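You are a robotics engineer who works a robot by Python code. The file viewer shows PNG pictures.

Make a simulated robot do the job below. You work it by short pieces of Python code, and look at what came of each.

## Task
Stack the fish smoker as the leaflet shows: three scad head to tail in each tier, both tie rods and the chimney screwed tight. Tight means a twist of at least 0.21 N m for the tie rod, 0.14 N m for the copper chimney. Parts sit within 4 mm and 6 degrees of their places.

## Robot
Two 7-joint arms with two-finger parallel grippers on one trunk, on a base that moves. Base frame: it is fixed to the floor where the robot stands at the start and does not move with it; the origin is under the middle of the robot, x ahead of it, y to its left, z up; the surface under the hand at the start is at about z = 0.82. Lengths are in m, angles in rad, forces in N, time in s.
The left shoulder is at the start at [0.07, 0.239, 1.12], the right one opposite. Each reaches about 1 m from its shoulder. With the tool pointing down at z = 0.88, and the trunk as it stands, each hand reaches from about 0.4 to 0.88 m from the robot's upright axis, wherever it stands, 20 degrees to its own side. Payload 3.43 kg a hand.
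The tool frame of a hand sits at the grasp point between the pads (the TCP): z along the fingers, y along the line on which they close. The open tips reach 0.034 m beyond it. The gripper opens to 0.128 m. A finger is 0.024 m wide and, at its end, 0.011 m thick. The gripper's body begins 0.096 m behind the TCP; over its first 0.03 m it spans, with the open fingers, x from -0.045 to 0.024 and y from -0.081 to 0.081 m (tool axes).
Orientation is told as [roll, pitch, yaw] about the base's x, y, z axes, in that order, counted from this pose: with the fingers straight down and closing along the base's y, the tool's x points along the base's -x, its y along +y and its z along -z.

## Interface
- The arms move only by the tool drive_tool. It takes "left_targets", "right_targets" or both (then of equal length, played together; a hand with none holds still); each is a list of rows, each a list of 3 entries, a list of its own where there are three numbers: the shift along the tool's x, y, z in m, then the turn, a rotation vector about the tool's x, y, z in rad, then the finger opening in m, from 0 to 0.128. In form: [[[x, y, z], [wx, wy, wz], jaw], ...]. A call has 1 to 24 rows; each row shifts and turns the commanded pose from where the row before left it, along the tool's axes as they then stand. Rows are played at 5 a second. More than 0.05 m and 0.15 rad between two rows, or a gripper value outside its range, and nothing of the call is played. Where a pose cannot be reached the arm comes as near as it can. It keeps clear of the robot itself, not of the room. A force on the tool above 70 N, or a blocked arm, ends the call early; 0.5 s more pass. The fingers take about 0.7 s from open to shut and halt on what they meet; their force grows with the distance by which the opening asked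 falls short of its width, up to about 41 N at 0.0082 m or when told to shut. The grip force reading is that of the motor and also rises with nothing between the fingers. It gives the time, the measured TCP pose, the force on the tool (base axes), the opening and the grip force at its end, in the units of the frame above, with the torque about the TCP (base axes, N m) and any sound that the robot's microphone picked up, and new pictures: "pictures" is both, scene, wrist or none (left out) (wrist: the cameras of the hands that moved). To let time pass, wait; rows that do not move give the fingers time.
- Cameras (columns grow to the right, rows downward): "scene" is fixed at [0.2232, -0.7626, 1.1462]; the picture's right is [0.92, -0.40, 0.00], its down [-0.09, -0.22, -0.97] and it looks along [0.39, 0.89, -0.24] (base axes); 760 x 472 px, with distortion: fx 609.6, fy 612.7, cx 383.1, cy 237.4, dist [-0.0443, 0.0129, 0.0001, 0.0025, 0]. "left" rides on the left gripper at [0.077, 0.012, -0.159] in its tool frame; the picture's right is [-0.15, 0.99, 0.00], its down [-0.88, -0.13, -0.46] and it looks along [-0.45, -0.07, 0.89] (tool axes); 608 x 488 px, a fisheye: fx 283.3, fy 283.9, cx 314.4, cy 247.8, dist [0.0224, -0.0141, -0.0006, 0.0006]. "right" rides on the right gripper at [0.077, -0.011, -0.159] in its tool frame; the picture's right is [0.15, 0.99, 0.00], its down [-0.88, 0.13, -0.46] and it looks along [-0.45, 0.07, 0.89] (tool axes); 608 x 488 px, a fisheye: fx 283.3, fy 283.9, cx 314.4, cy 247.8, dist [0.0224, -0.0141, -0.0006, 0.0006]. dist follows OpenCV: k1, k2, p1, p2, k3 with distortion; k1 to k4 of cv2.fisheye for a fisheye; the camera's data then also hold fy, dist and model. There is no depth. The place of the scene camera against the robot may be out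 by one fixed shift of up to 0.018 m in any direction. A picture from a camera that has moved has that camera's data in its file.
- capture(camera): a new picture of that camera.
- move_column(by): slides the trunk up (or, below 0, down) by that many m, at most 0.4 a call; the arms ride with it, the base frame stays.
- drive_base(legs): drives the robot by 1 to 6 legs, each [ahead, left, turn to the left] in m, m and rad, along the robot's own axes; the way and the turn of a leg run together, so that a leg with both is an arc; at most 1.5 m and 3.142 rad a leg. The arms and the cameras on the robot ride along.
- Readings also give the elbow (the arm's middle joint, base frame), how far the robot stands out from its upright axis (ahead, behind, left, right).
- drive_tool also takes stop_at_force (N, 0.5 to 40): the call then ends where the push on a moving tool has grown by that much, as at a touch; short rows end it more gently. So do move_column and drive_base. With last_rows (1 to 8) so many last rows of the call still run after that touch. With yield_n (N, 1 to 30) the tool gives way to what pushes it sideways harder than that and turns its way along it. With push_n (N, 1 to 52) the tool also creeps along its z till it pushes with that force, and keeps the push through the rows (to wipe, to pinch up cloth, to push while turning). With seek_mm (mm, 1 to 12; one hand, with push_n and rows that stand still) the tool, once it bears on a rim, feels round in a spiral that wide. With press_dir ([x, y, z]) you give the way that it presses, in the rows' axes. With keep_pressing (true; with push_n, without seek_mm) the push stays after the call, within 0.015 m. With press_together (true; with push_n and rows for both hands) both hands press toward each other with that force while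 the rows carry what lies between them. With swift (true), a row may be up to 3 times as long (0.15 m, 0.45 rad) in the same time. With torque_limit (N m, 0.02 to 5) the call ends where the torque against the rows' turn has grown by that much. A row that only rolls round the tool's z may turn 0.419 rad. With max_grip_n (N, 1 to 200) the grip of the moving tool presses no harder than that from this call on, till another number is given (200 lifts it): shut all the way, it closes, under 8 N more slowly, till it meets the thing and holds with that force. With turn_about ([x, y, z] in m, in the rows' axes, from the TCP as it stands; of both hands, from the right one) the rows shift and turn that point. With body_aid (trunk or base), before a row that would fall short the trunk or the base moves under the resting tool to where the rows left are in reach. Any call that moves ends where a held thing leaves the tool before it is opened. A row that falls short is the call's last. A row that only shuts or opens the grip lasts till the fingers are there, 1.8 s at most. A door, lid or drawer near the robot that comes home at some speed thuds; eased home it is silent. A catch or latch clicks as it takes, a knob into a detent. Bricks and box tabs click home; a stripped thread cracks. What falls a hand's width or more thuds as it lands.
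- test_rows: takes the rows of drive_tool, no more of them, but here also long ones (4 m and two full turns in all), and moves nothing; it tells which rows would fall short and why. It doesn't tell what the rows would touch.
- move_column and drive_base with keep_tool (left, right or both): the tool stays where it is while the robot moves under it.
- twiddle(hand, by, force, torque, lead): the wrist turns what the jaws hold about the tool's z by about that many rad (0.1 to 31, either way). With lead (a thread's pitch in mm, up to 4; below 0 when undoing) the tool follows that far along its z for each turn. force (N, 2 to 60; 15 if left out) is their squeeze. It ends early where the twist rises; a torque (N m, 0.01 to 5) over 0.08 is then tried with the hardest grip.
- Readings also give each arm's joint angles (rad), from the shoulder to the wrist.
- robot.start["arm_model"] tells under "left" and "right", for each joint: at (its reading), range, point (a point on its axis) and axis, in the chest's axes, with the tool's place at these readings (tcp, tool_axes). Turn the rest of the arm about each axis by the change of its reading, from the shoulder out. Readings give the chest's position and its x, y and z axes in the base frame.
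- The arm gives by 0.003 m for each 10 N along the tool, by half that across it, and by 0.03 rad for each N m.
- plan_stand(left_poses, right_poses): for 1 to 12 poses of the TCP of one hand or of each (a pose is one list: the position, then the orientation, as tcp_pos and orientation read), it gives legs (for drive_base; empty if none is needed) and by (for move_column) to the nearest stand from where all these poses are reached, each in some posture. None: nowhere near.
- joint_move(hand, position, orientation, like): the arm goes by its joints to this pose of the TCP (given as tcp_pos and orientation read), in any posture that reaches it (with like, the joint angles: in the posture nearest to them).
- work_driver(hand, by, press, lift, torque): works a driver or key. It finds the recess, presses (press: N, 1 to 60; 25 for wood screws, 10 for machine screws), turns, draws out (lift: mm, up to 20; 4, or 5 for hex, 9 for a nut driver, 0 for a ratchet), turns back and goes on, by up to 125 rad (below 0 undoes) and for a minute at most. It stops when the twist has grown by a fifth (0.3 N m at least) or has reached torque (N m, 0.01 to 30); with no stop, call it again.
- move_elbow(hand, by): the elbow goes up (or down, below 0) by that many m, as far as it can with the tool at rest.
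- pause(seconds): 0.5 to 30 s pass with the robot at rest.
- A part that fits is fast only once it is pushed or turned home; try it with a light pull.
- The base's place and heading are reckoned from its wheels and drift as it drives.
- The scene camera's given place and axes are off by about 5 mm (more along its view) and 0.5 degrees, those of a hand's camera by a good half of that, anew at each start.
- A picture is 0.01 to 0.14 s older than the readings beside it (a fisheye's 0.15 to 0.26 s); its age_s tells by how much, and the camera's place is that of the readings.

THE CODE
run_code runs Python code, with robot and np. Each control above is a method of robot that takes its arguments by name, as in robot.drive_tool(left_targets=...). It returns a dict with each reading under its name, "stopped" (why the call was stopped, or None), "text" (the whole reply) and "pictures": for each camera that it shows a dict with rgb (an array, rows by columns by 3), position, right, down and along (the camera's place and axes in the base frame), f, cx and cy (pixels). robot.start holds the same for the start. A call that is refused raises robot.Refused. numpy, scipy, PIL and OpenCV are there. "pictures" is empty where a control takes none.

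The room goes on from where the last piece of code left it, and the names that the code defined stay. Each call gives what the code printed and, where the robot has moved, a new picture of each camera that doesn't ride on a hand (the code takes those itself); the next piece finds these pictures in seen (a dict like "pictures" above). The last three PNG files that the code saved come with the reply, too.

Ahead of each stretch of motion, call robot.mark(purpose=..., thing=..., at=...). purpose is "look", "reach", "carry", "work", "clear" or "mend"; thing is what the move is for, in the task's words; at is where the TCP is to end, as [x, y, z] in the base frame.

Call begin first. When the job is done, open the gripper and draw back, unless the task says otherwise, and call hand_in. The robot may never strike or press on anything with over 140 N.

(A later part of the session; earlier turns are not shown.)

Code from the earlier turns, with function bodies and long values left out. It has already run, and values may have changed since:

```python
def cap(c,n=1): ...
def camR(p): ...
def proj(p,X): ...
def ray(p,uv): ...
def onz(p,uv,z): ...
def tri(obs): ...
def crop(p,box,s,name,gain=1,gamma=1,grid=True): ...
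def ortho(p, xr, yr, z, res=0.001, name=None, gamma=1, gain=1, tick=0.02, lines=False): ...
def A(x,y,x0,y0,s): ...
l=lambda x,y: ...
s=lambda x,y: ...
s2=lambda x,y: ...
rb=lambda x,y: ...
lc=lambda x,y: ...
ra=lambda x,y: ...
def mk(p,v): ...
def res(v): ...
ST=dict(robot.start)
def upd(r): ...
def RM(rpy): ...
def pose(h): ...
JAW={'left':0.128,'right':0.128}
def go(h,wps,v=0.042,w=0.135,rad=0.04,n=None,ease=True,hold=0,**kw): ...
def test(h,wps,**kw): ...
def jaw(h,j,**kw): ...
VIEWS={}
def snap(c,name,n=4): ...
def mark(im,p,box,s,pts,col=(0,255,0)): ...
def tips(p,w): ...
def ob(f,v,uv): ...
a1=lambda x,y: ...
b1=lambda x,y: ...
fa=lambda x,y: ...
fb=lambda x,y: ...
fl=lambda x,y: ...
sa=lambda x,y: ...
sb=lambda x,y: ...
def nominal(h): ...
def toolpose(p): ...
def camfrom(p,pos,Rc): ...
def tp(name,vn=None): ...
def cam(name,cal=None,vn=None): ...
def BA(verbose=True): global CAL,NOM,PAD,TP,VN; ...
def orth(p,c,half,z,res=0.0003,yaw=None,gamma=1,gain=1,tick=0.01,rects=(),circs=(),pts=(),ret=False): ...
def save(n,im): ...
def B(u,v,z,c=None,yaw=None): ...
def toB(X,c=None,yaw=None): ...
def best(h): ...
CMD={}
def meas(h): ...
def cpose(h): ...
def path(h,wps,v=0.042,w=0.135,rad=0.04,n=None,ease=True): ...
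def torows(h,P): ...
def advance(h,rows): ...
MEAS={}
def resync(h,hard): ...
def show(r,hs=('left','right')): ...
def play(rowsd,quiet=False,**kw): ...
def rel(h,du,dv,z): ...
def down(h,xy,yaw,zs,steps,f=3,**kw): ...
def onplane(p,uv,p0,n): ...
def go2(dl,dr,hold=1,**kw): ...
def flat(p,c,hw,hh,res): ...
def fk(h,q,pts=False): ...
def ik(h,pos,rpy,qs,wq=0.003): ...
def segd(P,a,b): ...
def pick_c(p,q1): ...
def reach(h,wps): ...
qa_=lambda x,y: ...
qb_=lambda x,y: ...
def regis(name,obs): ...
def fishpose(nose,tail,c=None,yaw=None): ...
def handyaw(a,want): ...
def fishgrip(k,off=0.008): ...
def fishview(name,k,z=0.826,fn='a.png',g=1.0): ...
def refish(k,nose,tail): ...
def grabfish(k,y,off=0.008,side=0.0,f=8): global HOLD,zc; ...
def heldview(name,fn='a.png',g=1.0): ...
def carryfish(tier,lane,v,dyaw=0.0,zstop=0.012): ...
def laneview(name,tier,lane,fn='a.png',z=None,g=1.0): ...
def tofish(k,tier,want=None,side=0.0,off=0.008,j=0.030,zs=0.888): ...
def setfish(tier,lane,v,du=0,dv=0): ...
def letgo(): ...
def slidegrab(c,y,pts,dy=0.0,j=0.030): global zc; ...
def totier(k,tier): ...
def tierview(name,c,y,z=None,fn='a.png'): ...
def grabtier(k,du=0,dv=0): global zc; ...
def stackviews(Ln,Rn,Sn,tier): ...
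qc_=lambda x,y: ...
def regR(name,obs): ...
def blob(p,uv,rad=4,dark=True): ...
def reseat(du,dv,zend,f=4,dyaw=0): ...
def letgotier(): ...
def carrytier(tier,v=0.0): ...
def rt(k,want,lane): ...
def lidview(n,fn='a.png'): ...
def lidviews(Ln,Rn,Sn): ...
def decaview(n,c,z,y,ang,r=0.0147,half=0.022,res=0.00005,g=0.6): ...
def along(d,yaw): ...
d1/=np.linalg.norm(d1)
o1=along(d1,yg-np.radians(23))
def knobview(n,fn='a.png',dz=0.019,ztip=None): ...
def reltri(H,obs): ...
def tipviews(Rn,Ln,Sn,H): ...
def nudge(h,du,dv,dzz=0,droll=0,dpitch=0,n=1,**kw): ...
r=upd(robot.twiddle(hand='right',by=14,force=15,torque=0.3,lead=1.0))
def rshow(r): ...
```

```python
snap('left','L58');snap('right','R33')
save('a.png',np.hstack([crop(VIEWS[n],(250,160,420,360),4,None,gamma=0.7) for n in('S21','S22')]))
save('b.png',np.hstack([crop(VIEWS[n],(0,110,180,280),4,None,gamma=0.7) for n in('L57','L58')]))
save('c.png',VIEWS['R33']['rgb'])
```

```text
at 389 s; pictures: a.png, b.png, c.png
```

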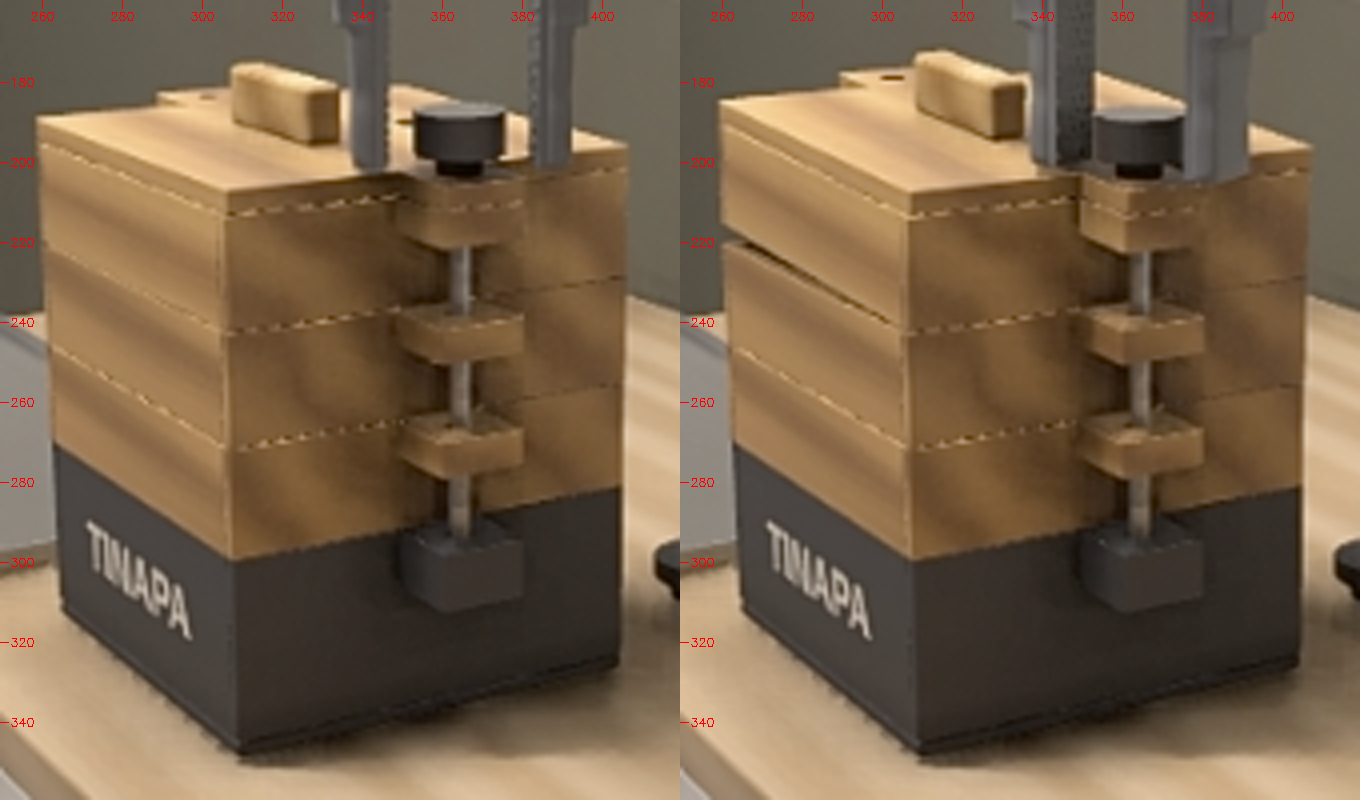

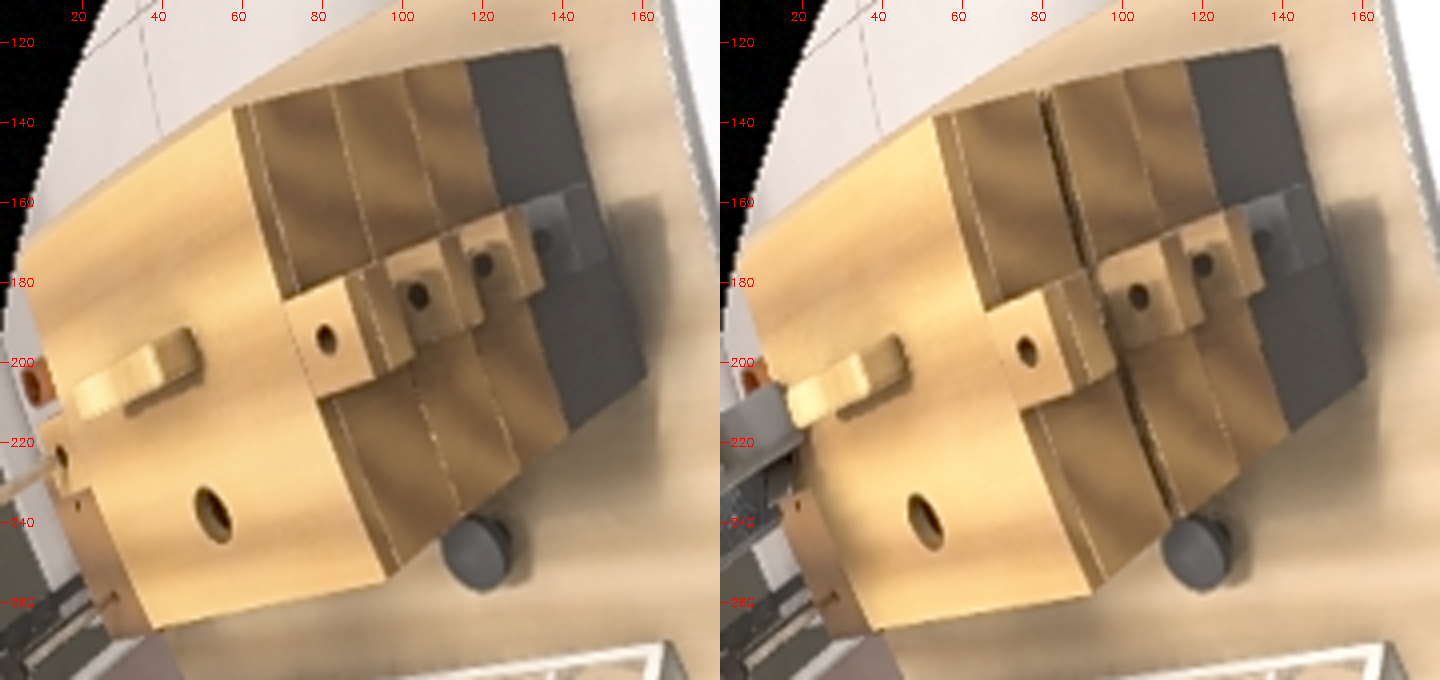

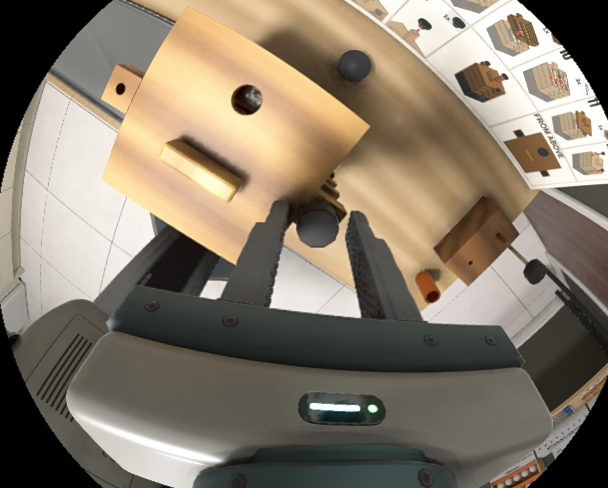

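```python
def sync(h):
    CMD[h]=meas(h);MEAS[h]=CMD[h].copy();JAW[h]=ST[h+'_width']
sync('right');print(CMD['right'])
robot.mark(purpose='mend',thing='tie rod',at=[0.5098,-0.0434,1.045])
jaw('right',0.0,max_grip_n=25)
def roll(h,a,step=0.3,hold=0,**kw):
    n=int(np.ceil(abs(a)/step-1e-9));rows=[[[0,0,0],[0,0,a/n],JAW[h]] for i in range(n)]+[[[0,0,0],[0,0,0],JAW[h]] for i in range(hold)]
    return play({h:rows},**kw)
r=roll('right',-0.9,0.18)
snap('scene','S23');snap('left','L59')
def cmp(S,L,fn='a.png'):
    save(fn,np.vstack([np.hstack([crop(VIEWS[n],(250,160,420,300),4,None,gamma=0.7) for n in S]),np.hstack([crop(VIEWS[n],(0,115,170,275),4,None,gamma=0.7) for n in L])]))
cmp(('S22','S23'),('L58','L59'))
```

```text
[ 0.5097 -0.043   1.0442 -0.0036 -0.011  -2.4833]
t 389.7 stopped None
  right [ 0.5097 -0.0432  1.0441 -0.0031 -0.0092 -2.4817] F [-0.03, 0.59, -0.19] T [-0.14, 0.01, 0.04] w 0.0286 22.7 q [2.005, 0.401, -1.672, 1.895, -1.164, 1.517, 0.803]
  | right joints allow a turn about the tool's z of: [2.793, -3.84]
t 391.3 stopped None
  right [ 0.5101 -0.0432  1.0443 -0.0033 -0.0064 -1.5809] F [-0.7, -0.4, 0.1] T [-0.02, -0.3, -0.02] w 0.0286 22.7 q [1.916, 0.401, -1.557, 1.895, -1.222, 1.614, -0.058]
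  | right joints allow a turn about the tool's z of: [3.665, -2.967]
at 391 s; pictures: scene, a.png
```

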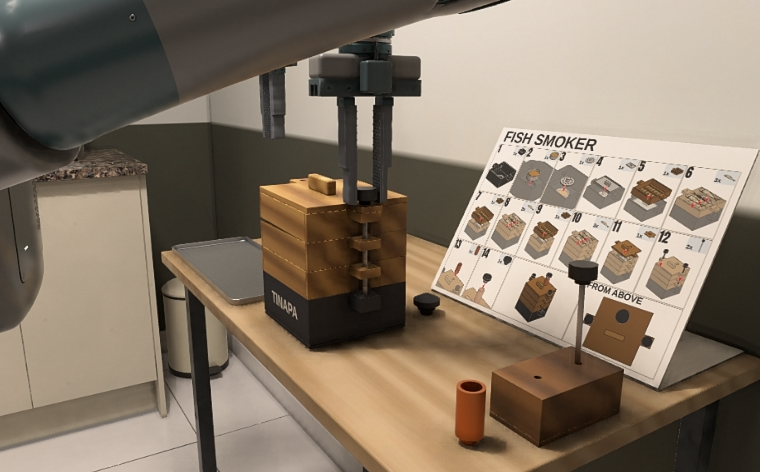

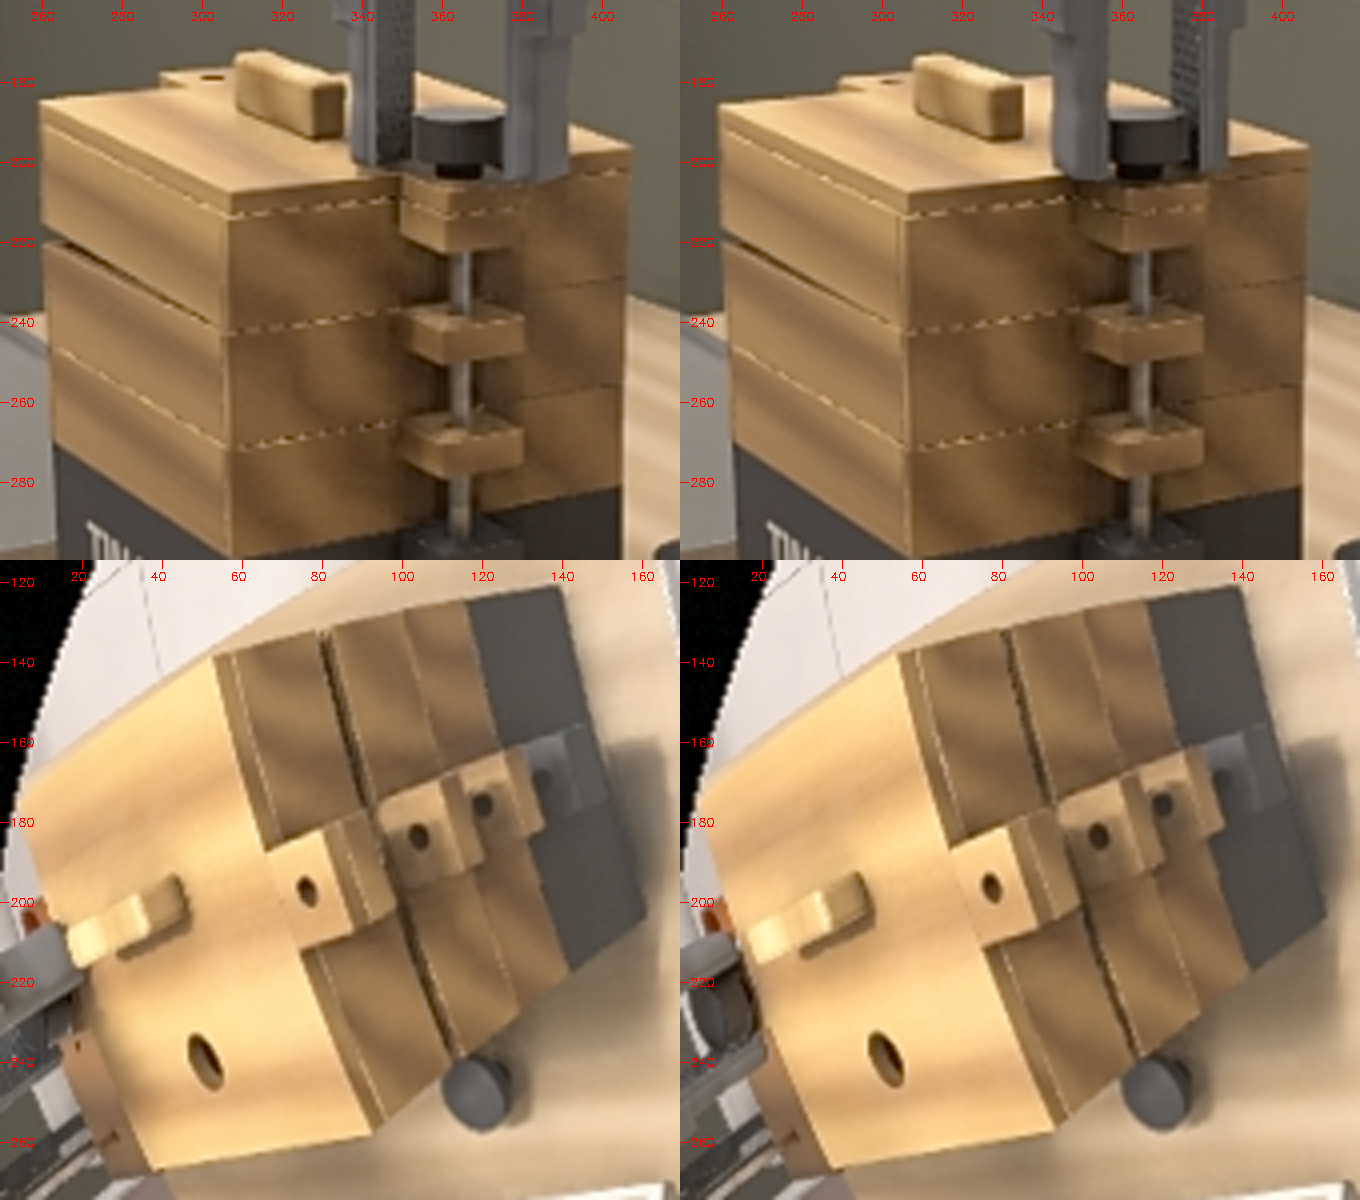

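```python
c=CMD['right'].copy()
P=[np.r_[0.5103,-0.0431,c[2],0,0,c[5]+0.14,0.0]]
rows=torows('right',P)+[[[0,0,-0.00004],[0,0,-0.26],0.0] for i in range(10)]
r=play({'right':rows})
snap('scene','S24');snap('left','L60')
cmp(('S21','S24'),('L57','L60'))
```

```text
t 394.0 stopped None
  right [ 0.5105 -0.0426  1.0444 -0.0011  0.0007  1.1584] F [2.4, 1.4, 3.0] T [0.01, 0.02, -0.05] w 0.0286 22.4 q [1.758, 0.386, -1.346, 1.899, -1.311, 1.787, -2.738]
  | right joints allow a turn about the tool's z of: [6.283, -0.175]
at 394 s; pictures: scene, a.png
```

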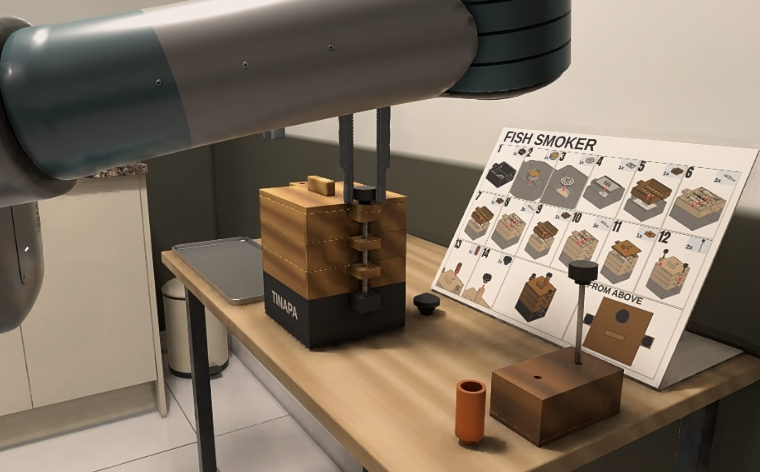

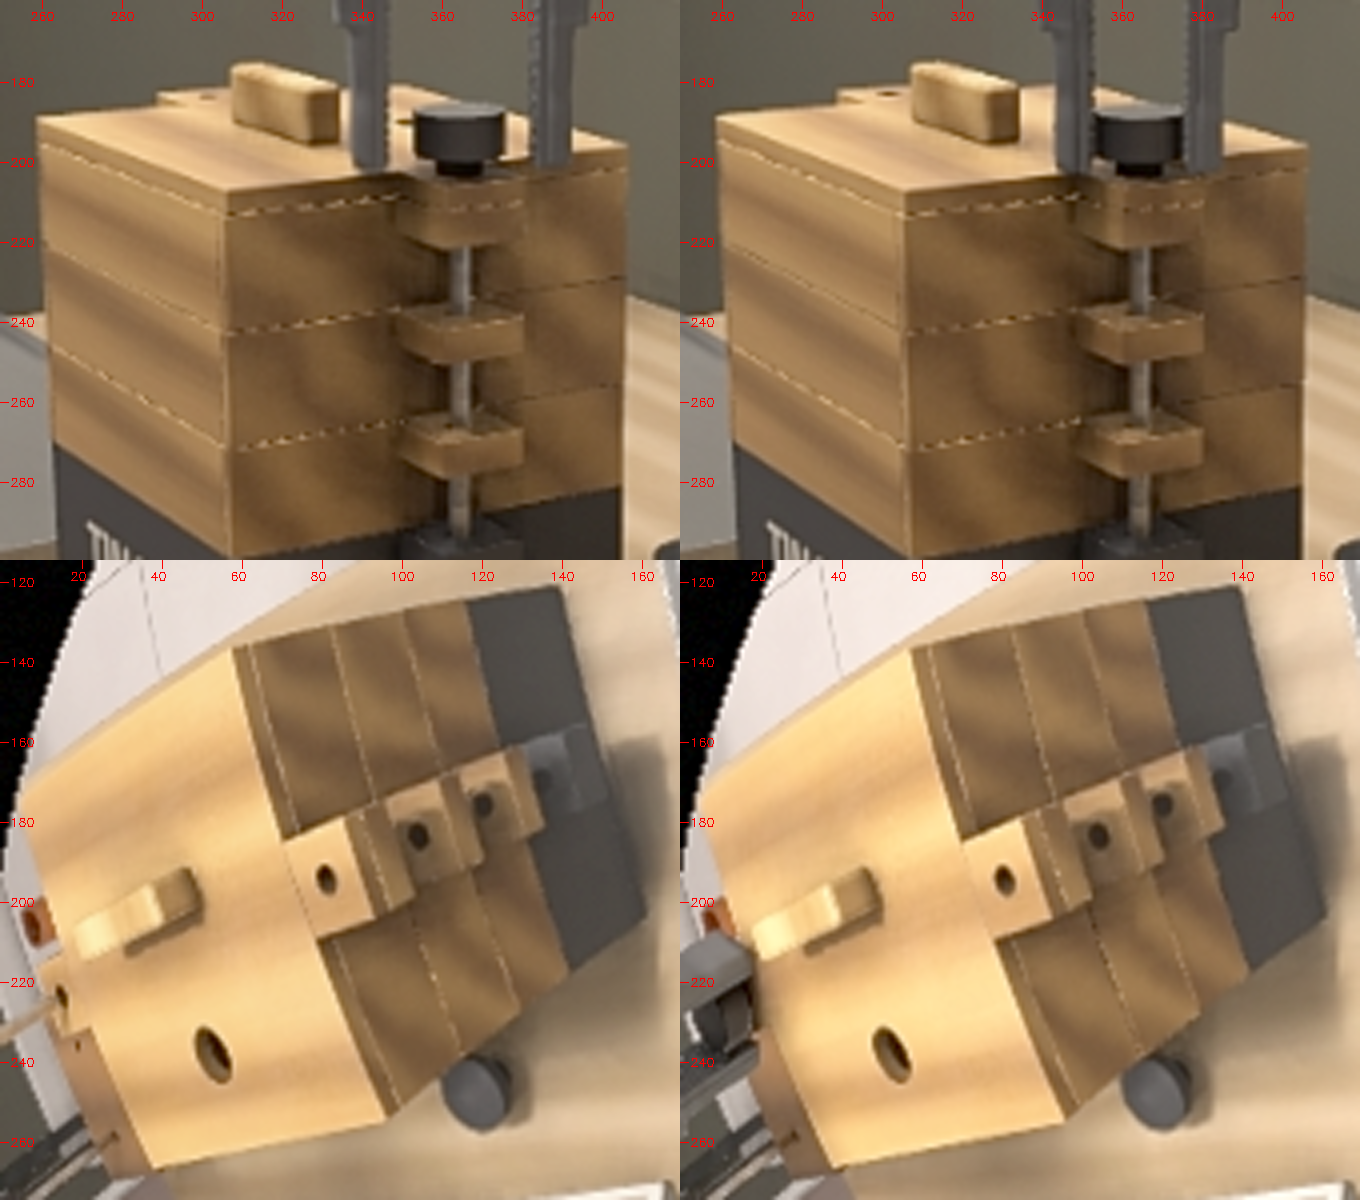

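```python
k2=np.array([0.6515,-0.2847,0.978])
save('a.png',np.hstack([orth(cam(n),k2,0.025,0.978,0.00011,yaw=0.0,gamma=0.6,tick=0.005,circs=[(0,0,0.0145)]) for n in('R28','R29','R30')]))
```

```text
at 394 s; pictures: a.png
```

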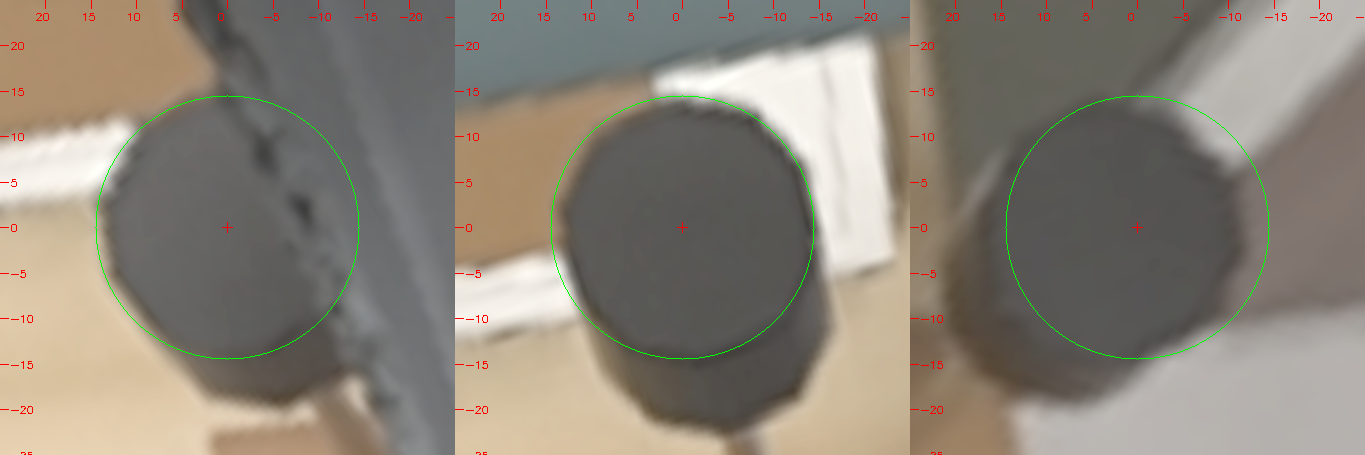

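```python
robot.mark(purpose='clear',thing='tie rod',at=[0.512,-0.045,1.08])
jaw('right',0.044,quiet=True)
k2=np.array([0.6513,-0.2854,0.978]);g2=k2-0.019*d1;p=CMD['right'][:3].copy();y0=CMD['right'][5]
robot.mark(purpose='reach',thing='tie rod',at=g2.tolist())
wp=[(p+[0,0,0.045],y0,None),(g2-0.07*d1+[-0.02,0.03,0],o1+[0,0,0.1],None),(g2-0.05*d1,o1,None),(g2-0.022*d1,o1,None)]
reach('right',wp)
r=go('right',wp,rad=[0.02,0.03,0.012],hold=1,max_grip_n=200)
snap('right','R34');snap('scene','S25')
knobview('R34',dz=MEAS['right'][2]-0.978,ztip=MEAS['right'][2]-0.8695)
```

```text
t 397.8 stopped None
  right [ 0.6505 -0.2846  1.0175 -0.0285 -0.013   0.1531] F [0.0, -0.1, -0.5] T [0.02, 0.04, -0.01] w 0.0434 0.0 q [1.78, 0.747, -1.529, 1.578, -1.447, 1.756, -2.452]
  | right joints allow a turn about the tool's z of: [5.411, -0.524]
at 398 s; pictures: scene, a.png
```

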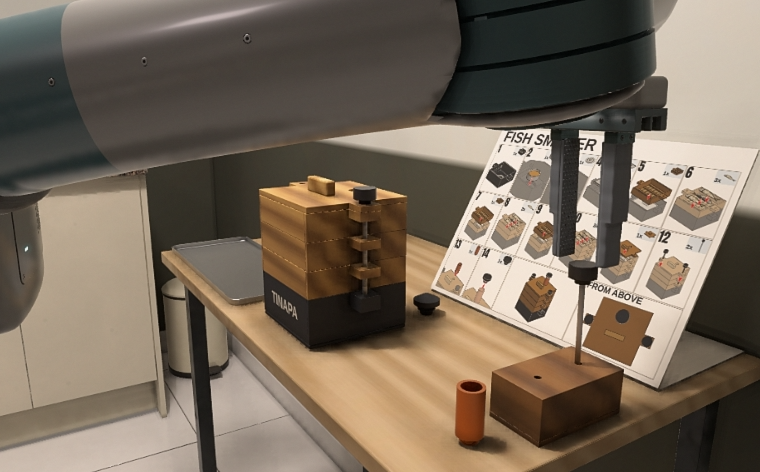

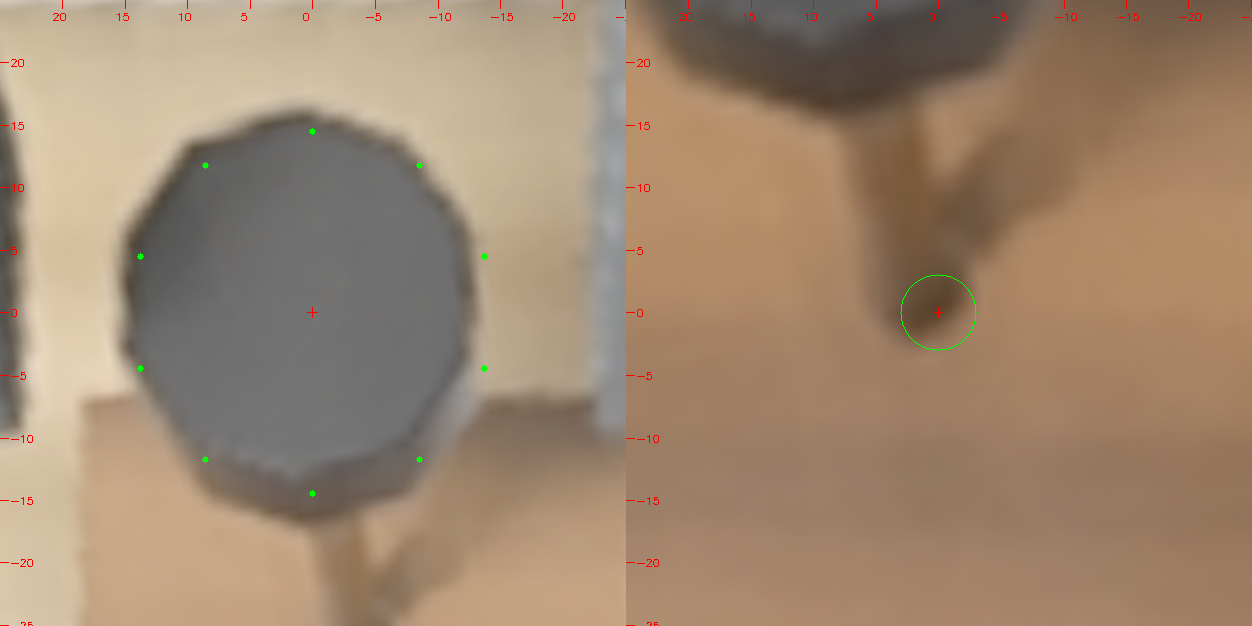

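```python
pos,R=tp('R34');kc2=B(0.0014,0.0010,0.978,pos+0.0395*R[:,2],0.153)
o2=np.array([-0.0205,-0.0095,0.15]);d2=RM(o2)[:,2];g2=kc2-0.019*d2;print(kc2,g2)
r=go('right',[(g2-0.012*d2,o2,None),(g2,o2,None)],v=0.012,rad=0.004)
r=jaw('right',0.0,max_grip_n=200)
snap('right','R35');knobview('R35',ztip=MEAS['right'][2]-0.8695,fn='b.png')
p=CMD['right'][:3].copy();o=CMD['right'][3:].copy();yr=0.4;HL=B(-0.0004,0.0913,1.007)
robot.mark(purpose='carry',thing='tie rod',at=[HL[0],HL[1],1.0506])
wp=[(p-0.055*d2,o,None),(p-0.10*d2,o+[0.005,0.003,0.02],None),(B(0.068,-0.17,1.208),0.25,None),([HL[0],HL[1],1.208],yr,None),([HL[0],HL[1],1.188],yr,None)]
reach('right',wp)
r=go('right',wp,rad=[0.002,0.035,0.05,0.012],hold=2)
tipviews('R36','L61','S26',HL)
```

```text
[ 0.6524 -0.2844  0.978 ] [ 0.6521 -0.2841  0.997 ]
t 398.7 stopped None
  right [ 0.6524 -0.2847  0.9968 -0.0172 -0.0104  0.1472] F [0.6, -0.7, -0.6] T [-0.01, 0.01, 0.03] w 0.0434 0.1 q [1.747, 0.752, -1.534, 1.585, -1.461, 1.726, -2.445]
  | right joints allow a turn about the tool's z of: [5.411, -0.524]
t 399.3 stopped None
  right [ 0.6528 -0.2847  0.9968 -0.0176 -0.01    0.1471] F [0.21, 0.12, 0.1] T [0.0, -0.12, 0.01] w 0.0284 41.2 q [1.747, 0.752, -1.534, 1.583, -1.461, 1.726, -2.447]
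  | right joints allow a turn about the tool's z of: [5.411, -0.524]
t 404.2 stopped None
  right [ 0.4822  0.1364  1.1904 -0.0021  0.0003  0.4023] F [-0.01, 0.09, -0.59] T [0.0, 0.0, -0.01] w 0.0284 41.2 q [2.199, -0.03, -1.538, 1.388, -0.956, 1.686, -2.08]
  | right joints allow a turn about the tool's z of: [4.189, -1.047]
R36 [317.1498 174.7736] (np.int64(297), np.int64(150))
L61 [ 80.4189 193.3045] (np.int64(60), np.int64(168))
S26 [302.0498 183.355 ] (np.int64(282), np.int64(158))
at 404 s; pictures: scene, b.png, a.png
```

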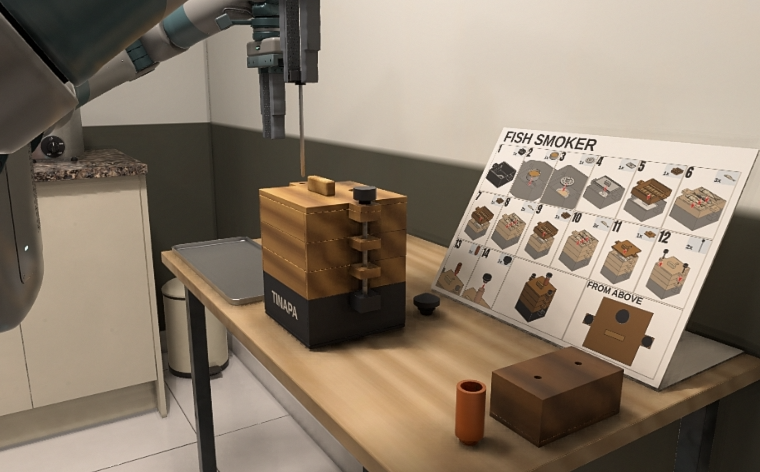

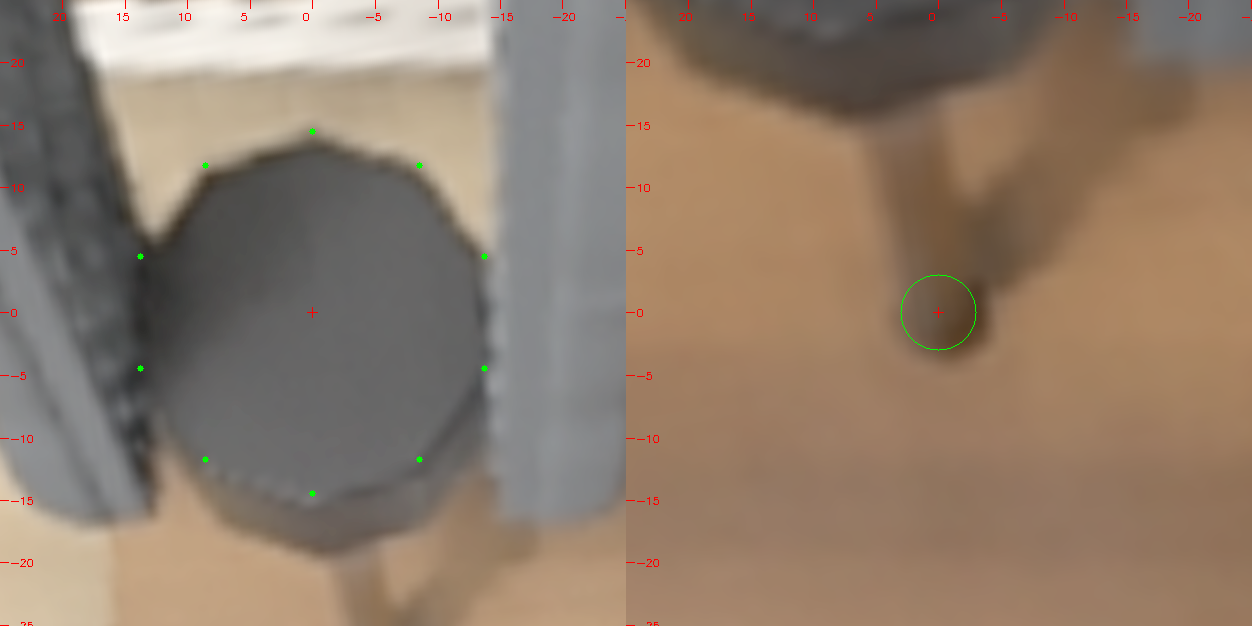

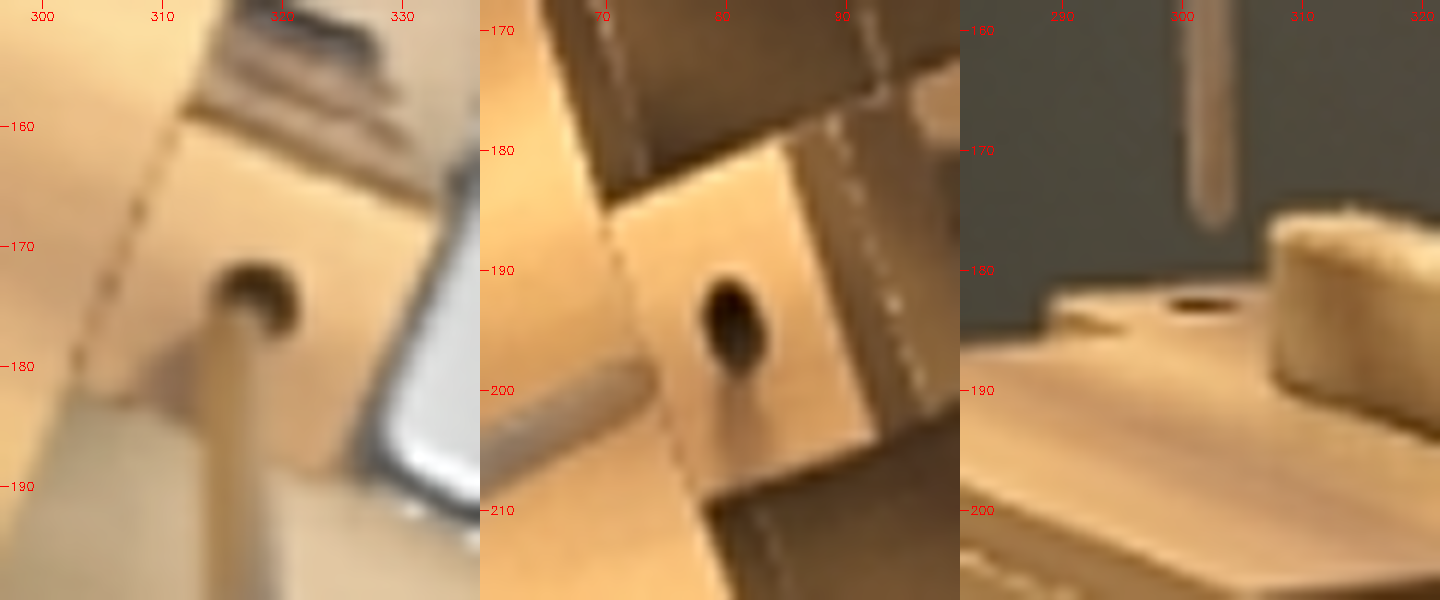

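```python
X,e=reltri(HL,[('R36',(317.8,174.9),(315.5,176.8)),('L61',(80.6,194.6),(73.6,199.0)),('S26',(301.7,182.8),(302.7,176.5))]);print(X-HL,e)
pos,R=tp('R36');Hh=onz(cam('R36'),(317.8,174.9),1.007);print('hole by hand cam',Hh,HL,'knob-hole',pos+0.026*R[:,2]-Hh,'axis tip-hole',pos+0.173*R[:,2]-Hh);print(CMD['right'],MEAS['right'])
```

```text
[ 0.0013 -0.0025  0.0101] [array([-0. , -0.2]), array([ 0.2, -0.2]), array([ 0.2, -0.2])]
hole by hand cam [0.4813 0.1381 1.007 ] [0.4815 0.1373 1.007 ] knob-hole [ 0.001  -0.0018  0.1574] axis tip-hole [ 0.0011 -0.0021  0.0104]
[ 0.4818  0.137   1.1889 -0.0005  0.0001  0.4009] [ 0.4822  0.1364  1.1904 -0.0021  0.0003  0.4023]
at 404 s; pictures: none, as the robot has not moved
```

```python
r=down('right',[0.4810,0.1386],[0,0,yr],[1.1835],[0.0016],f=3)
tipviews('R37','L62','S27',HL)
```

```text
t 405.4 stopped None
  right [ 0.4805  0.138   1.1829 -0.0038  0.0001  0.402 ] F [-1.1, 0.6, -1.0] T [0.02, -0.02, 0.01] w 0.0284 40.9 q [2.19, -0.031, -1.541, 1.403, -0.963, 1.674, -2.068]
  | right joints allow a turn about the tool's z of: [4.014, -1.047]
R37 [315.5714 176.6709] (np.int64(296), np.int64(152))
L62 [ 80.3314 193.2435] (np.int64(60), np.int64(168))
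S27 [302.0498 183.355 ] (np.int64(282), np.int64(158))
at 405 s; pictures: scene, a.png
```

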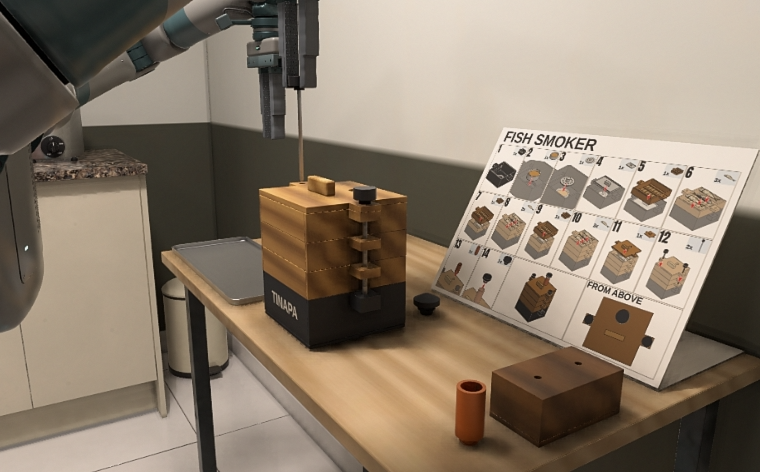

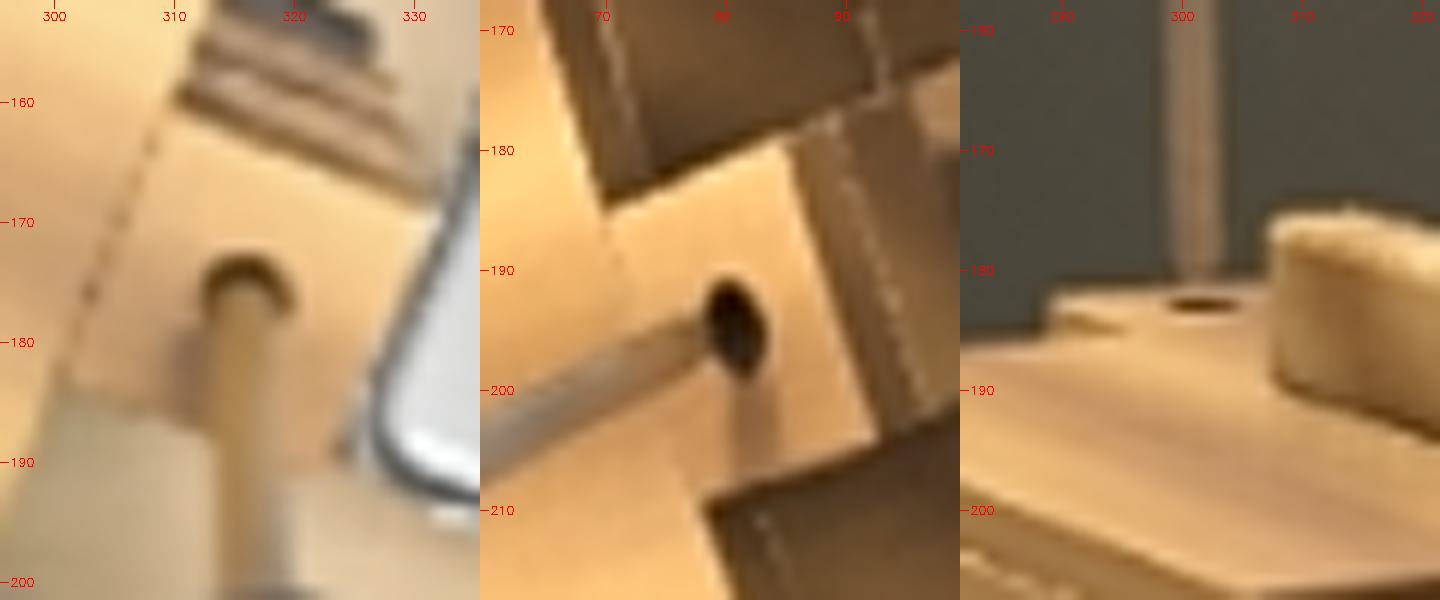

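```python
r=down('right',[0.4812,0.1384],[0,0,yr],[1.170,1.068,1.055,1.046],[0.0022,0.0047,0.0026,0.0013],f=4)
print('tip z',MEAS['right'][2]-0.173)
snap('scene','S28');snap('left','L63');cmp(('S25','S28'),('L62','L63'))
```

```text
t 414.4 stopped stopped in row 16 (right hand): the force on the tool changed by as much as was asked; the commanded pose now lies on the row's line, as far along as the tool got
  right [ 0.4821  0.1386  1.0493 -0.0019 -0.0013  0.4014] F [4.4, 0.3, 0.5] T [0.04, -0.04, 0.01] w 0.0284 40.8 q [2.039, -0.016, -1.66, 1.621, -1.112, 1.461, -1.953]
  | right joints allow a turn about the tool's z of: [3.84, -1.047]
  | stopped in row 16 (right hand): the force on the tool changed by as much as was asked; the commanded pose now lies on the row's line, as far along as the tool got
tip z 0.8763351614643522
at 414 s; pictures: scene, a.png
```

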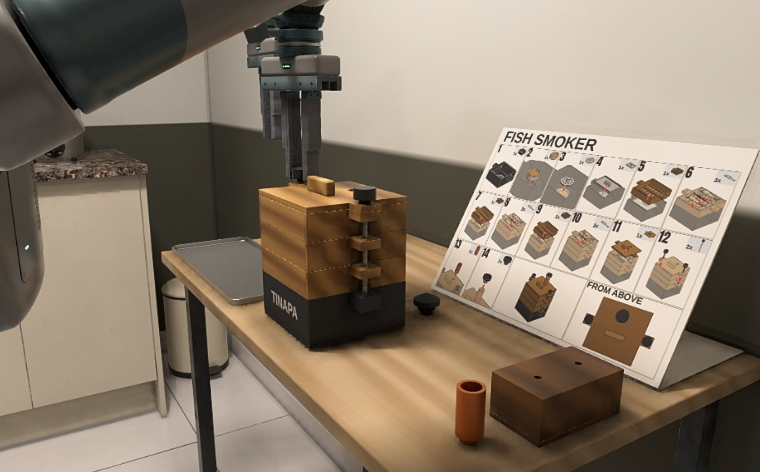

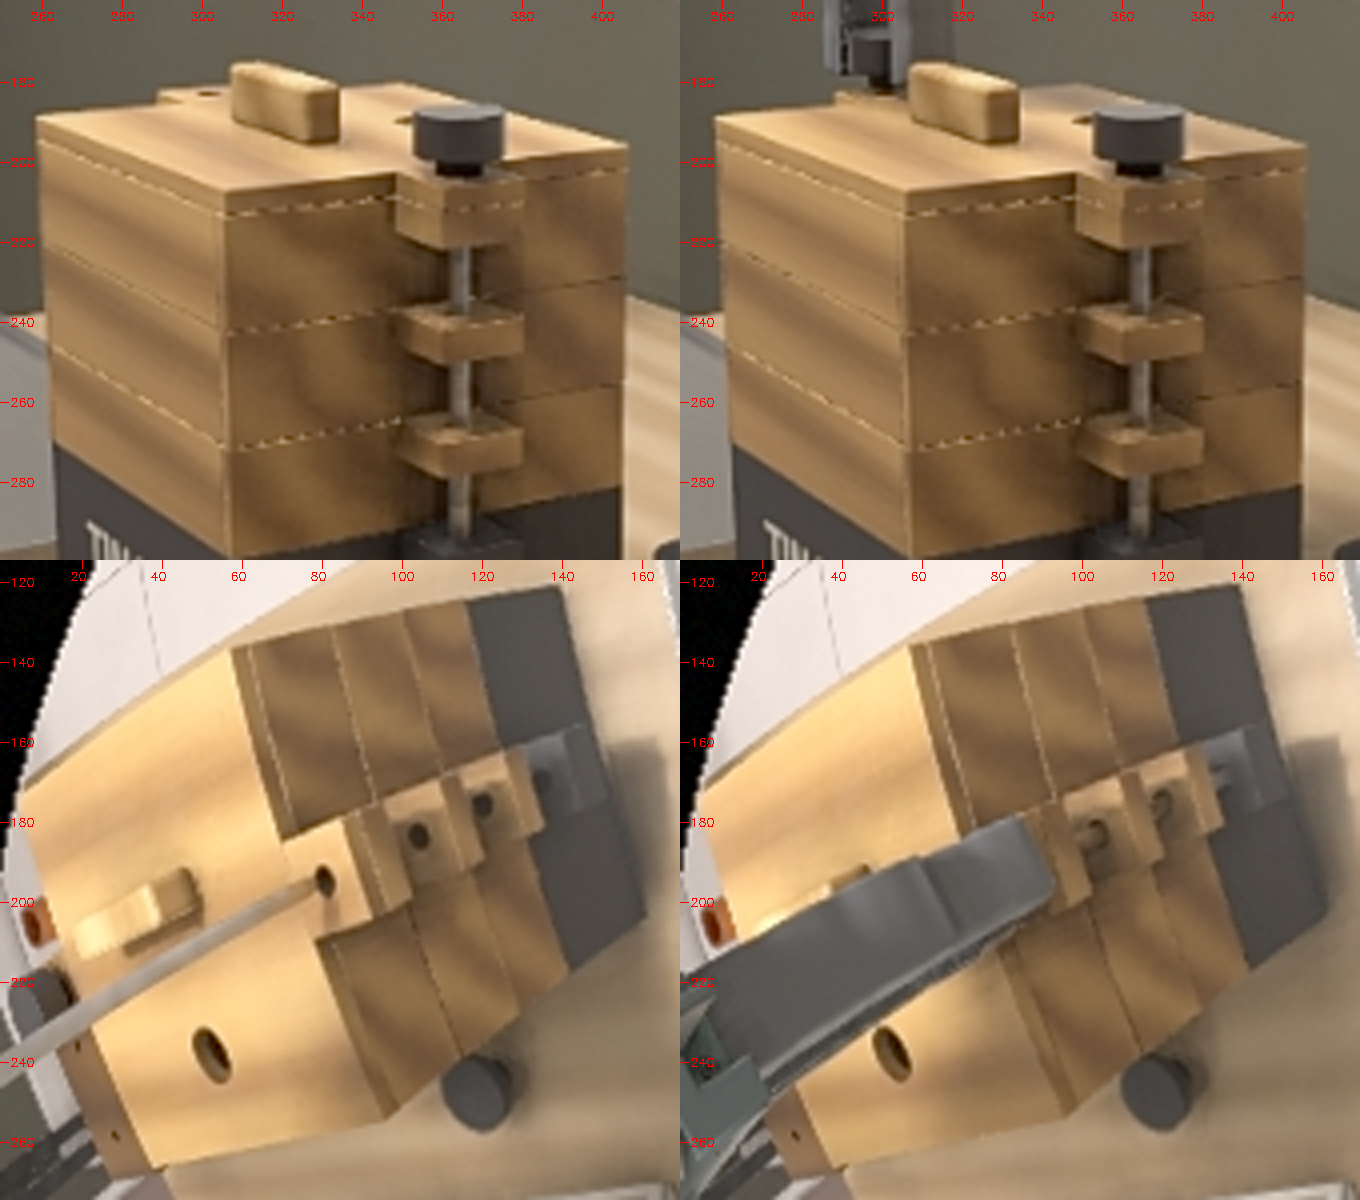

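```python
print(robot.test_rows(right_targets=[[[0,0,0],[0,0,0.3],0.0] for i in range(16)])['text'])
print(ST['right_elbow'],ST['left_elbow'])
```

```text
every row is in reach
[0.4525, -0.2011, 1.313] [0.2576, 0.6134, 1.2235]
at 414 s; pictures: scene
```

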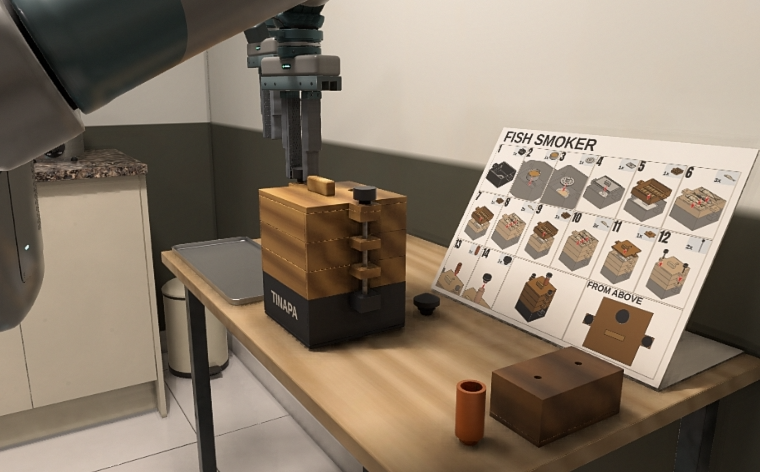

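```python
robot.mark(purpose='work',thing='tie rod',at=[0.4817,0.1385,1.0452])
z0=MEAS['right'][2];c=CMD['right'].copy();print(c)
ax=np.array([0.4822,0.1385])
P=[np.r_[ax,c[2],0,0,c[5]-0.14,0.0]]
rows=torows('right',P)+[[[0,0,0],[0,0,0.32],0.0] for i in range(11)]+[[[0,0,0],[0,0,0.14],0.0]]
r=play({'right':rows},push_n=4,torque_limit=0.12,max_grip_n=12)
TURN=3.8;print('sank',z0-MEAS['right'][2])
snap('right','R38');knobview('R38')
```

```text
[ 0.4814  0.1386  1.0492 -0.0009 -0.      0.4003]
t 417.8 stopped None
  right [ 0.4807  0.1394  1.0493 -0.0033 -0.0023 -3.4002] F [-2.4, -1.0, 5.6] T [0.04, 0.11, 0.02] w 0.0289 14.4 q [2.505, -0.202, -2.236, 1.623, -0.449, 1.002, 1.374]
  | right joints allow a turn about the tool's z of: [0.349, -4.887]
sank 1.6449891200309708e-05
at 418 s; pictures: scene, a.png
```

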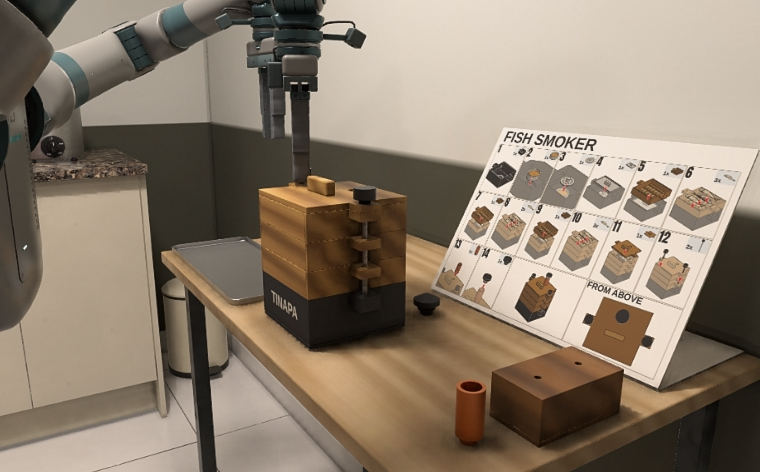

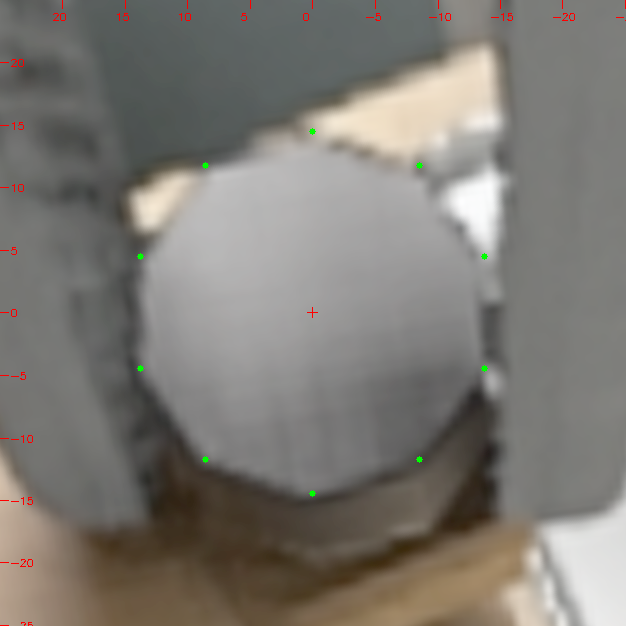

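```python
def stroke(a,opn=0.039,lead=0.001,grip=12,tl=0.1,push=None,back=None,step=0.4):
    global TURN
    back=a if back is None else back
    n=int(np.ceil(back/step));play({'right':[[[0,0,0],[0,0,0],opn]]+[[[0,0,0],[0,0,-back/n],opn] for i in range(n)]},quiet=True)
    y0=CMD['right'][5];n=int(np.ceil(a/step));kw=dict(push_n=push) if push else {}
    dzz=0 if push else lead*a/n/(2*np.pi)
    r=play({'right':[[[0,0,0],[0,0,0],0.0]]+[[[0,0,dzz],[0,0,a/n],0.0] for i in range(n)]},torque_limit=tl,max_grip_n=grip,**kw)
    TURN+=y0-MEAS['right'][5];print('turned',TURN);return r
for i in range(2):
    r=stroke(7*np.pi/5,push=3.5 if i==0 else None)
    if r['stopped']:break
snap('scene','S29');snap('right','R39');knobview('R39',fn='b.png')
save('a.png',np.hstack([crop(VIEWS[n],(275,155,335,200),11,None,gamma=0.7) for n in('S28','S29')]))
```

```text
t 427.0 stopped None
  right [ 0.4824  0.139   1.0457 -0.0018  0.0001 -3.4061] F [0.4, -1.6, 3.0] T [-0.01, -0.07, -0.02] w 0.0292 8.6 q [2.367, -0.119, -2.07, 1.627, -0.698, 1.103, 1.576]
  | right joints allow a turn about the tool's z of: [1.222, -4.887]
turned 8.205824188624064
t 433.8 stopped None
  right [ 0.4819  0.1385  1.0435 -0.0029 -0.0055 -3.4035] F [0.0, -0.6, -0.1] T [0.0, -0.07, 0.05] w 0.0289 8.0 q [2.351, -0.108, -2.054, 1.627, -0.717, 1.114, 1.583]
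  | right joints allow a turn about the tool's z of: [1.222, -4.887]
turned 12.606952102332304
at 434 s; pictures: scene, b.png, a.png
```

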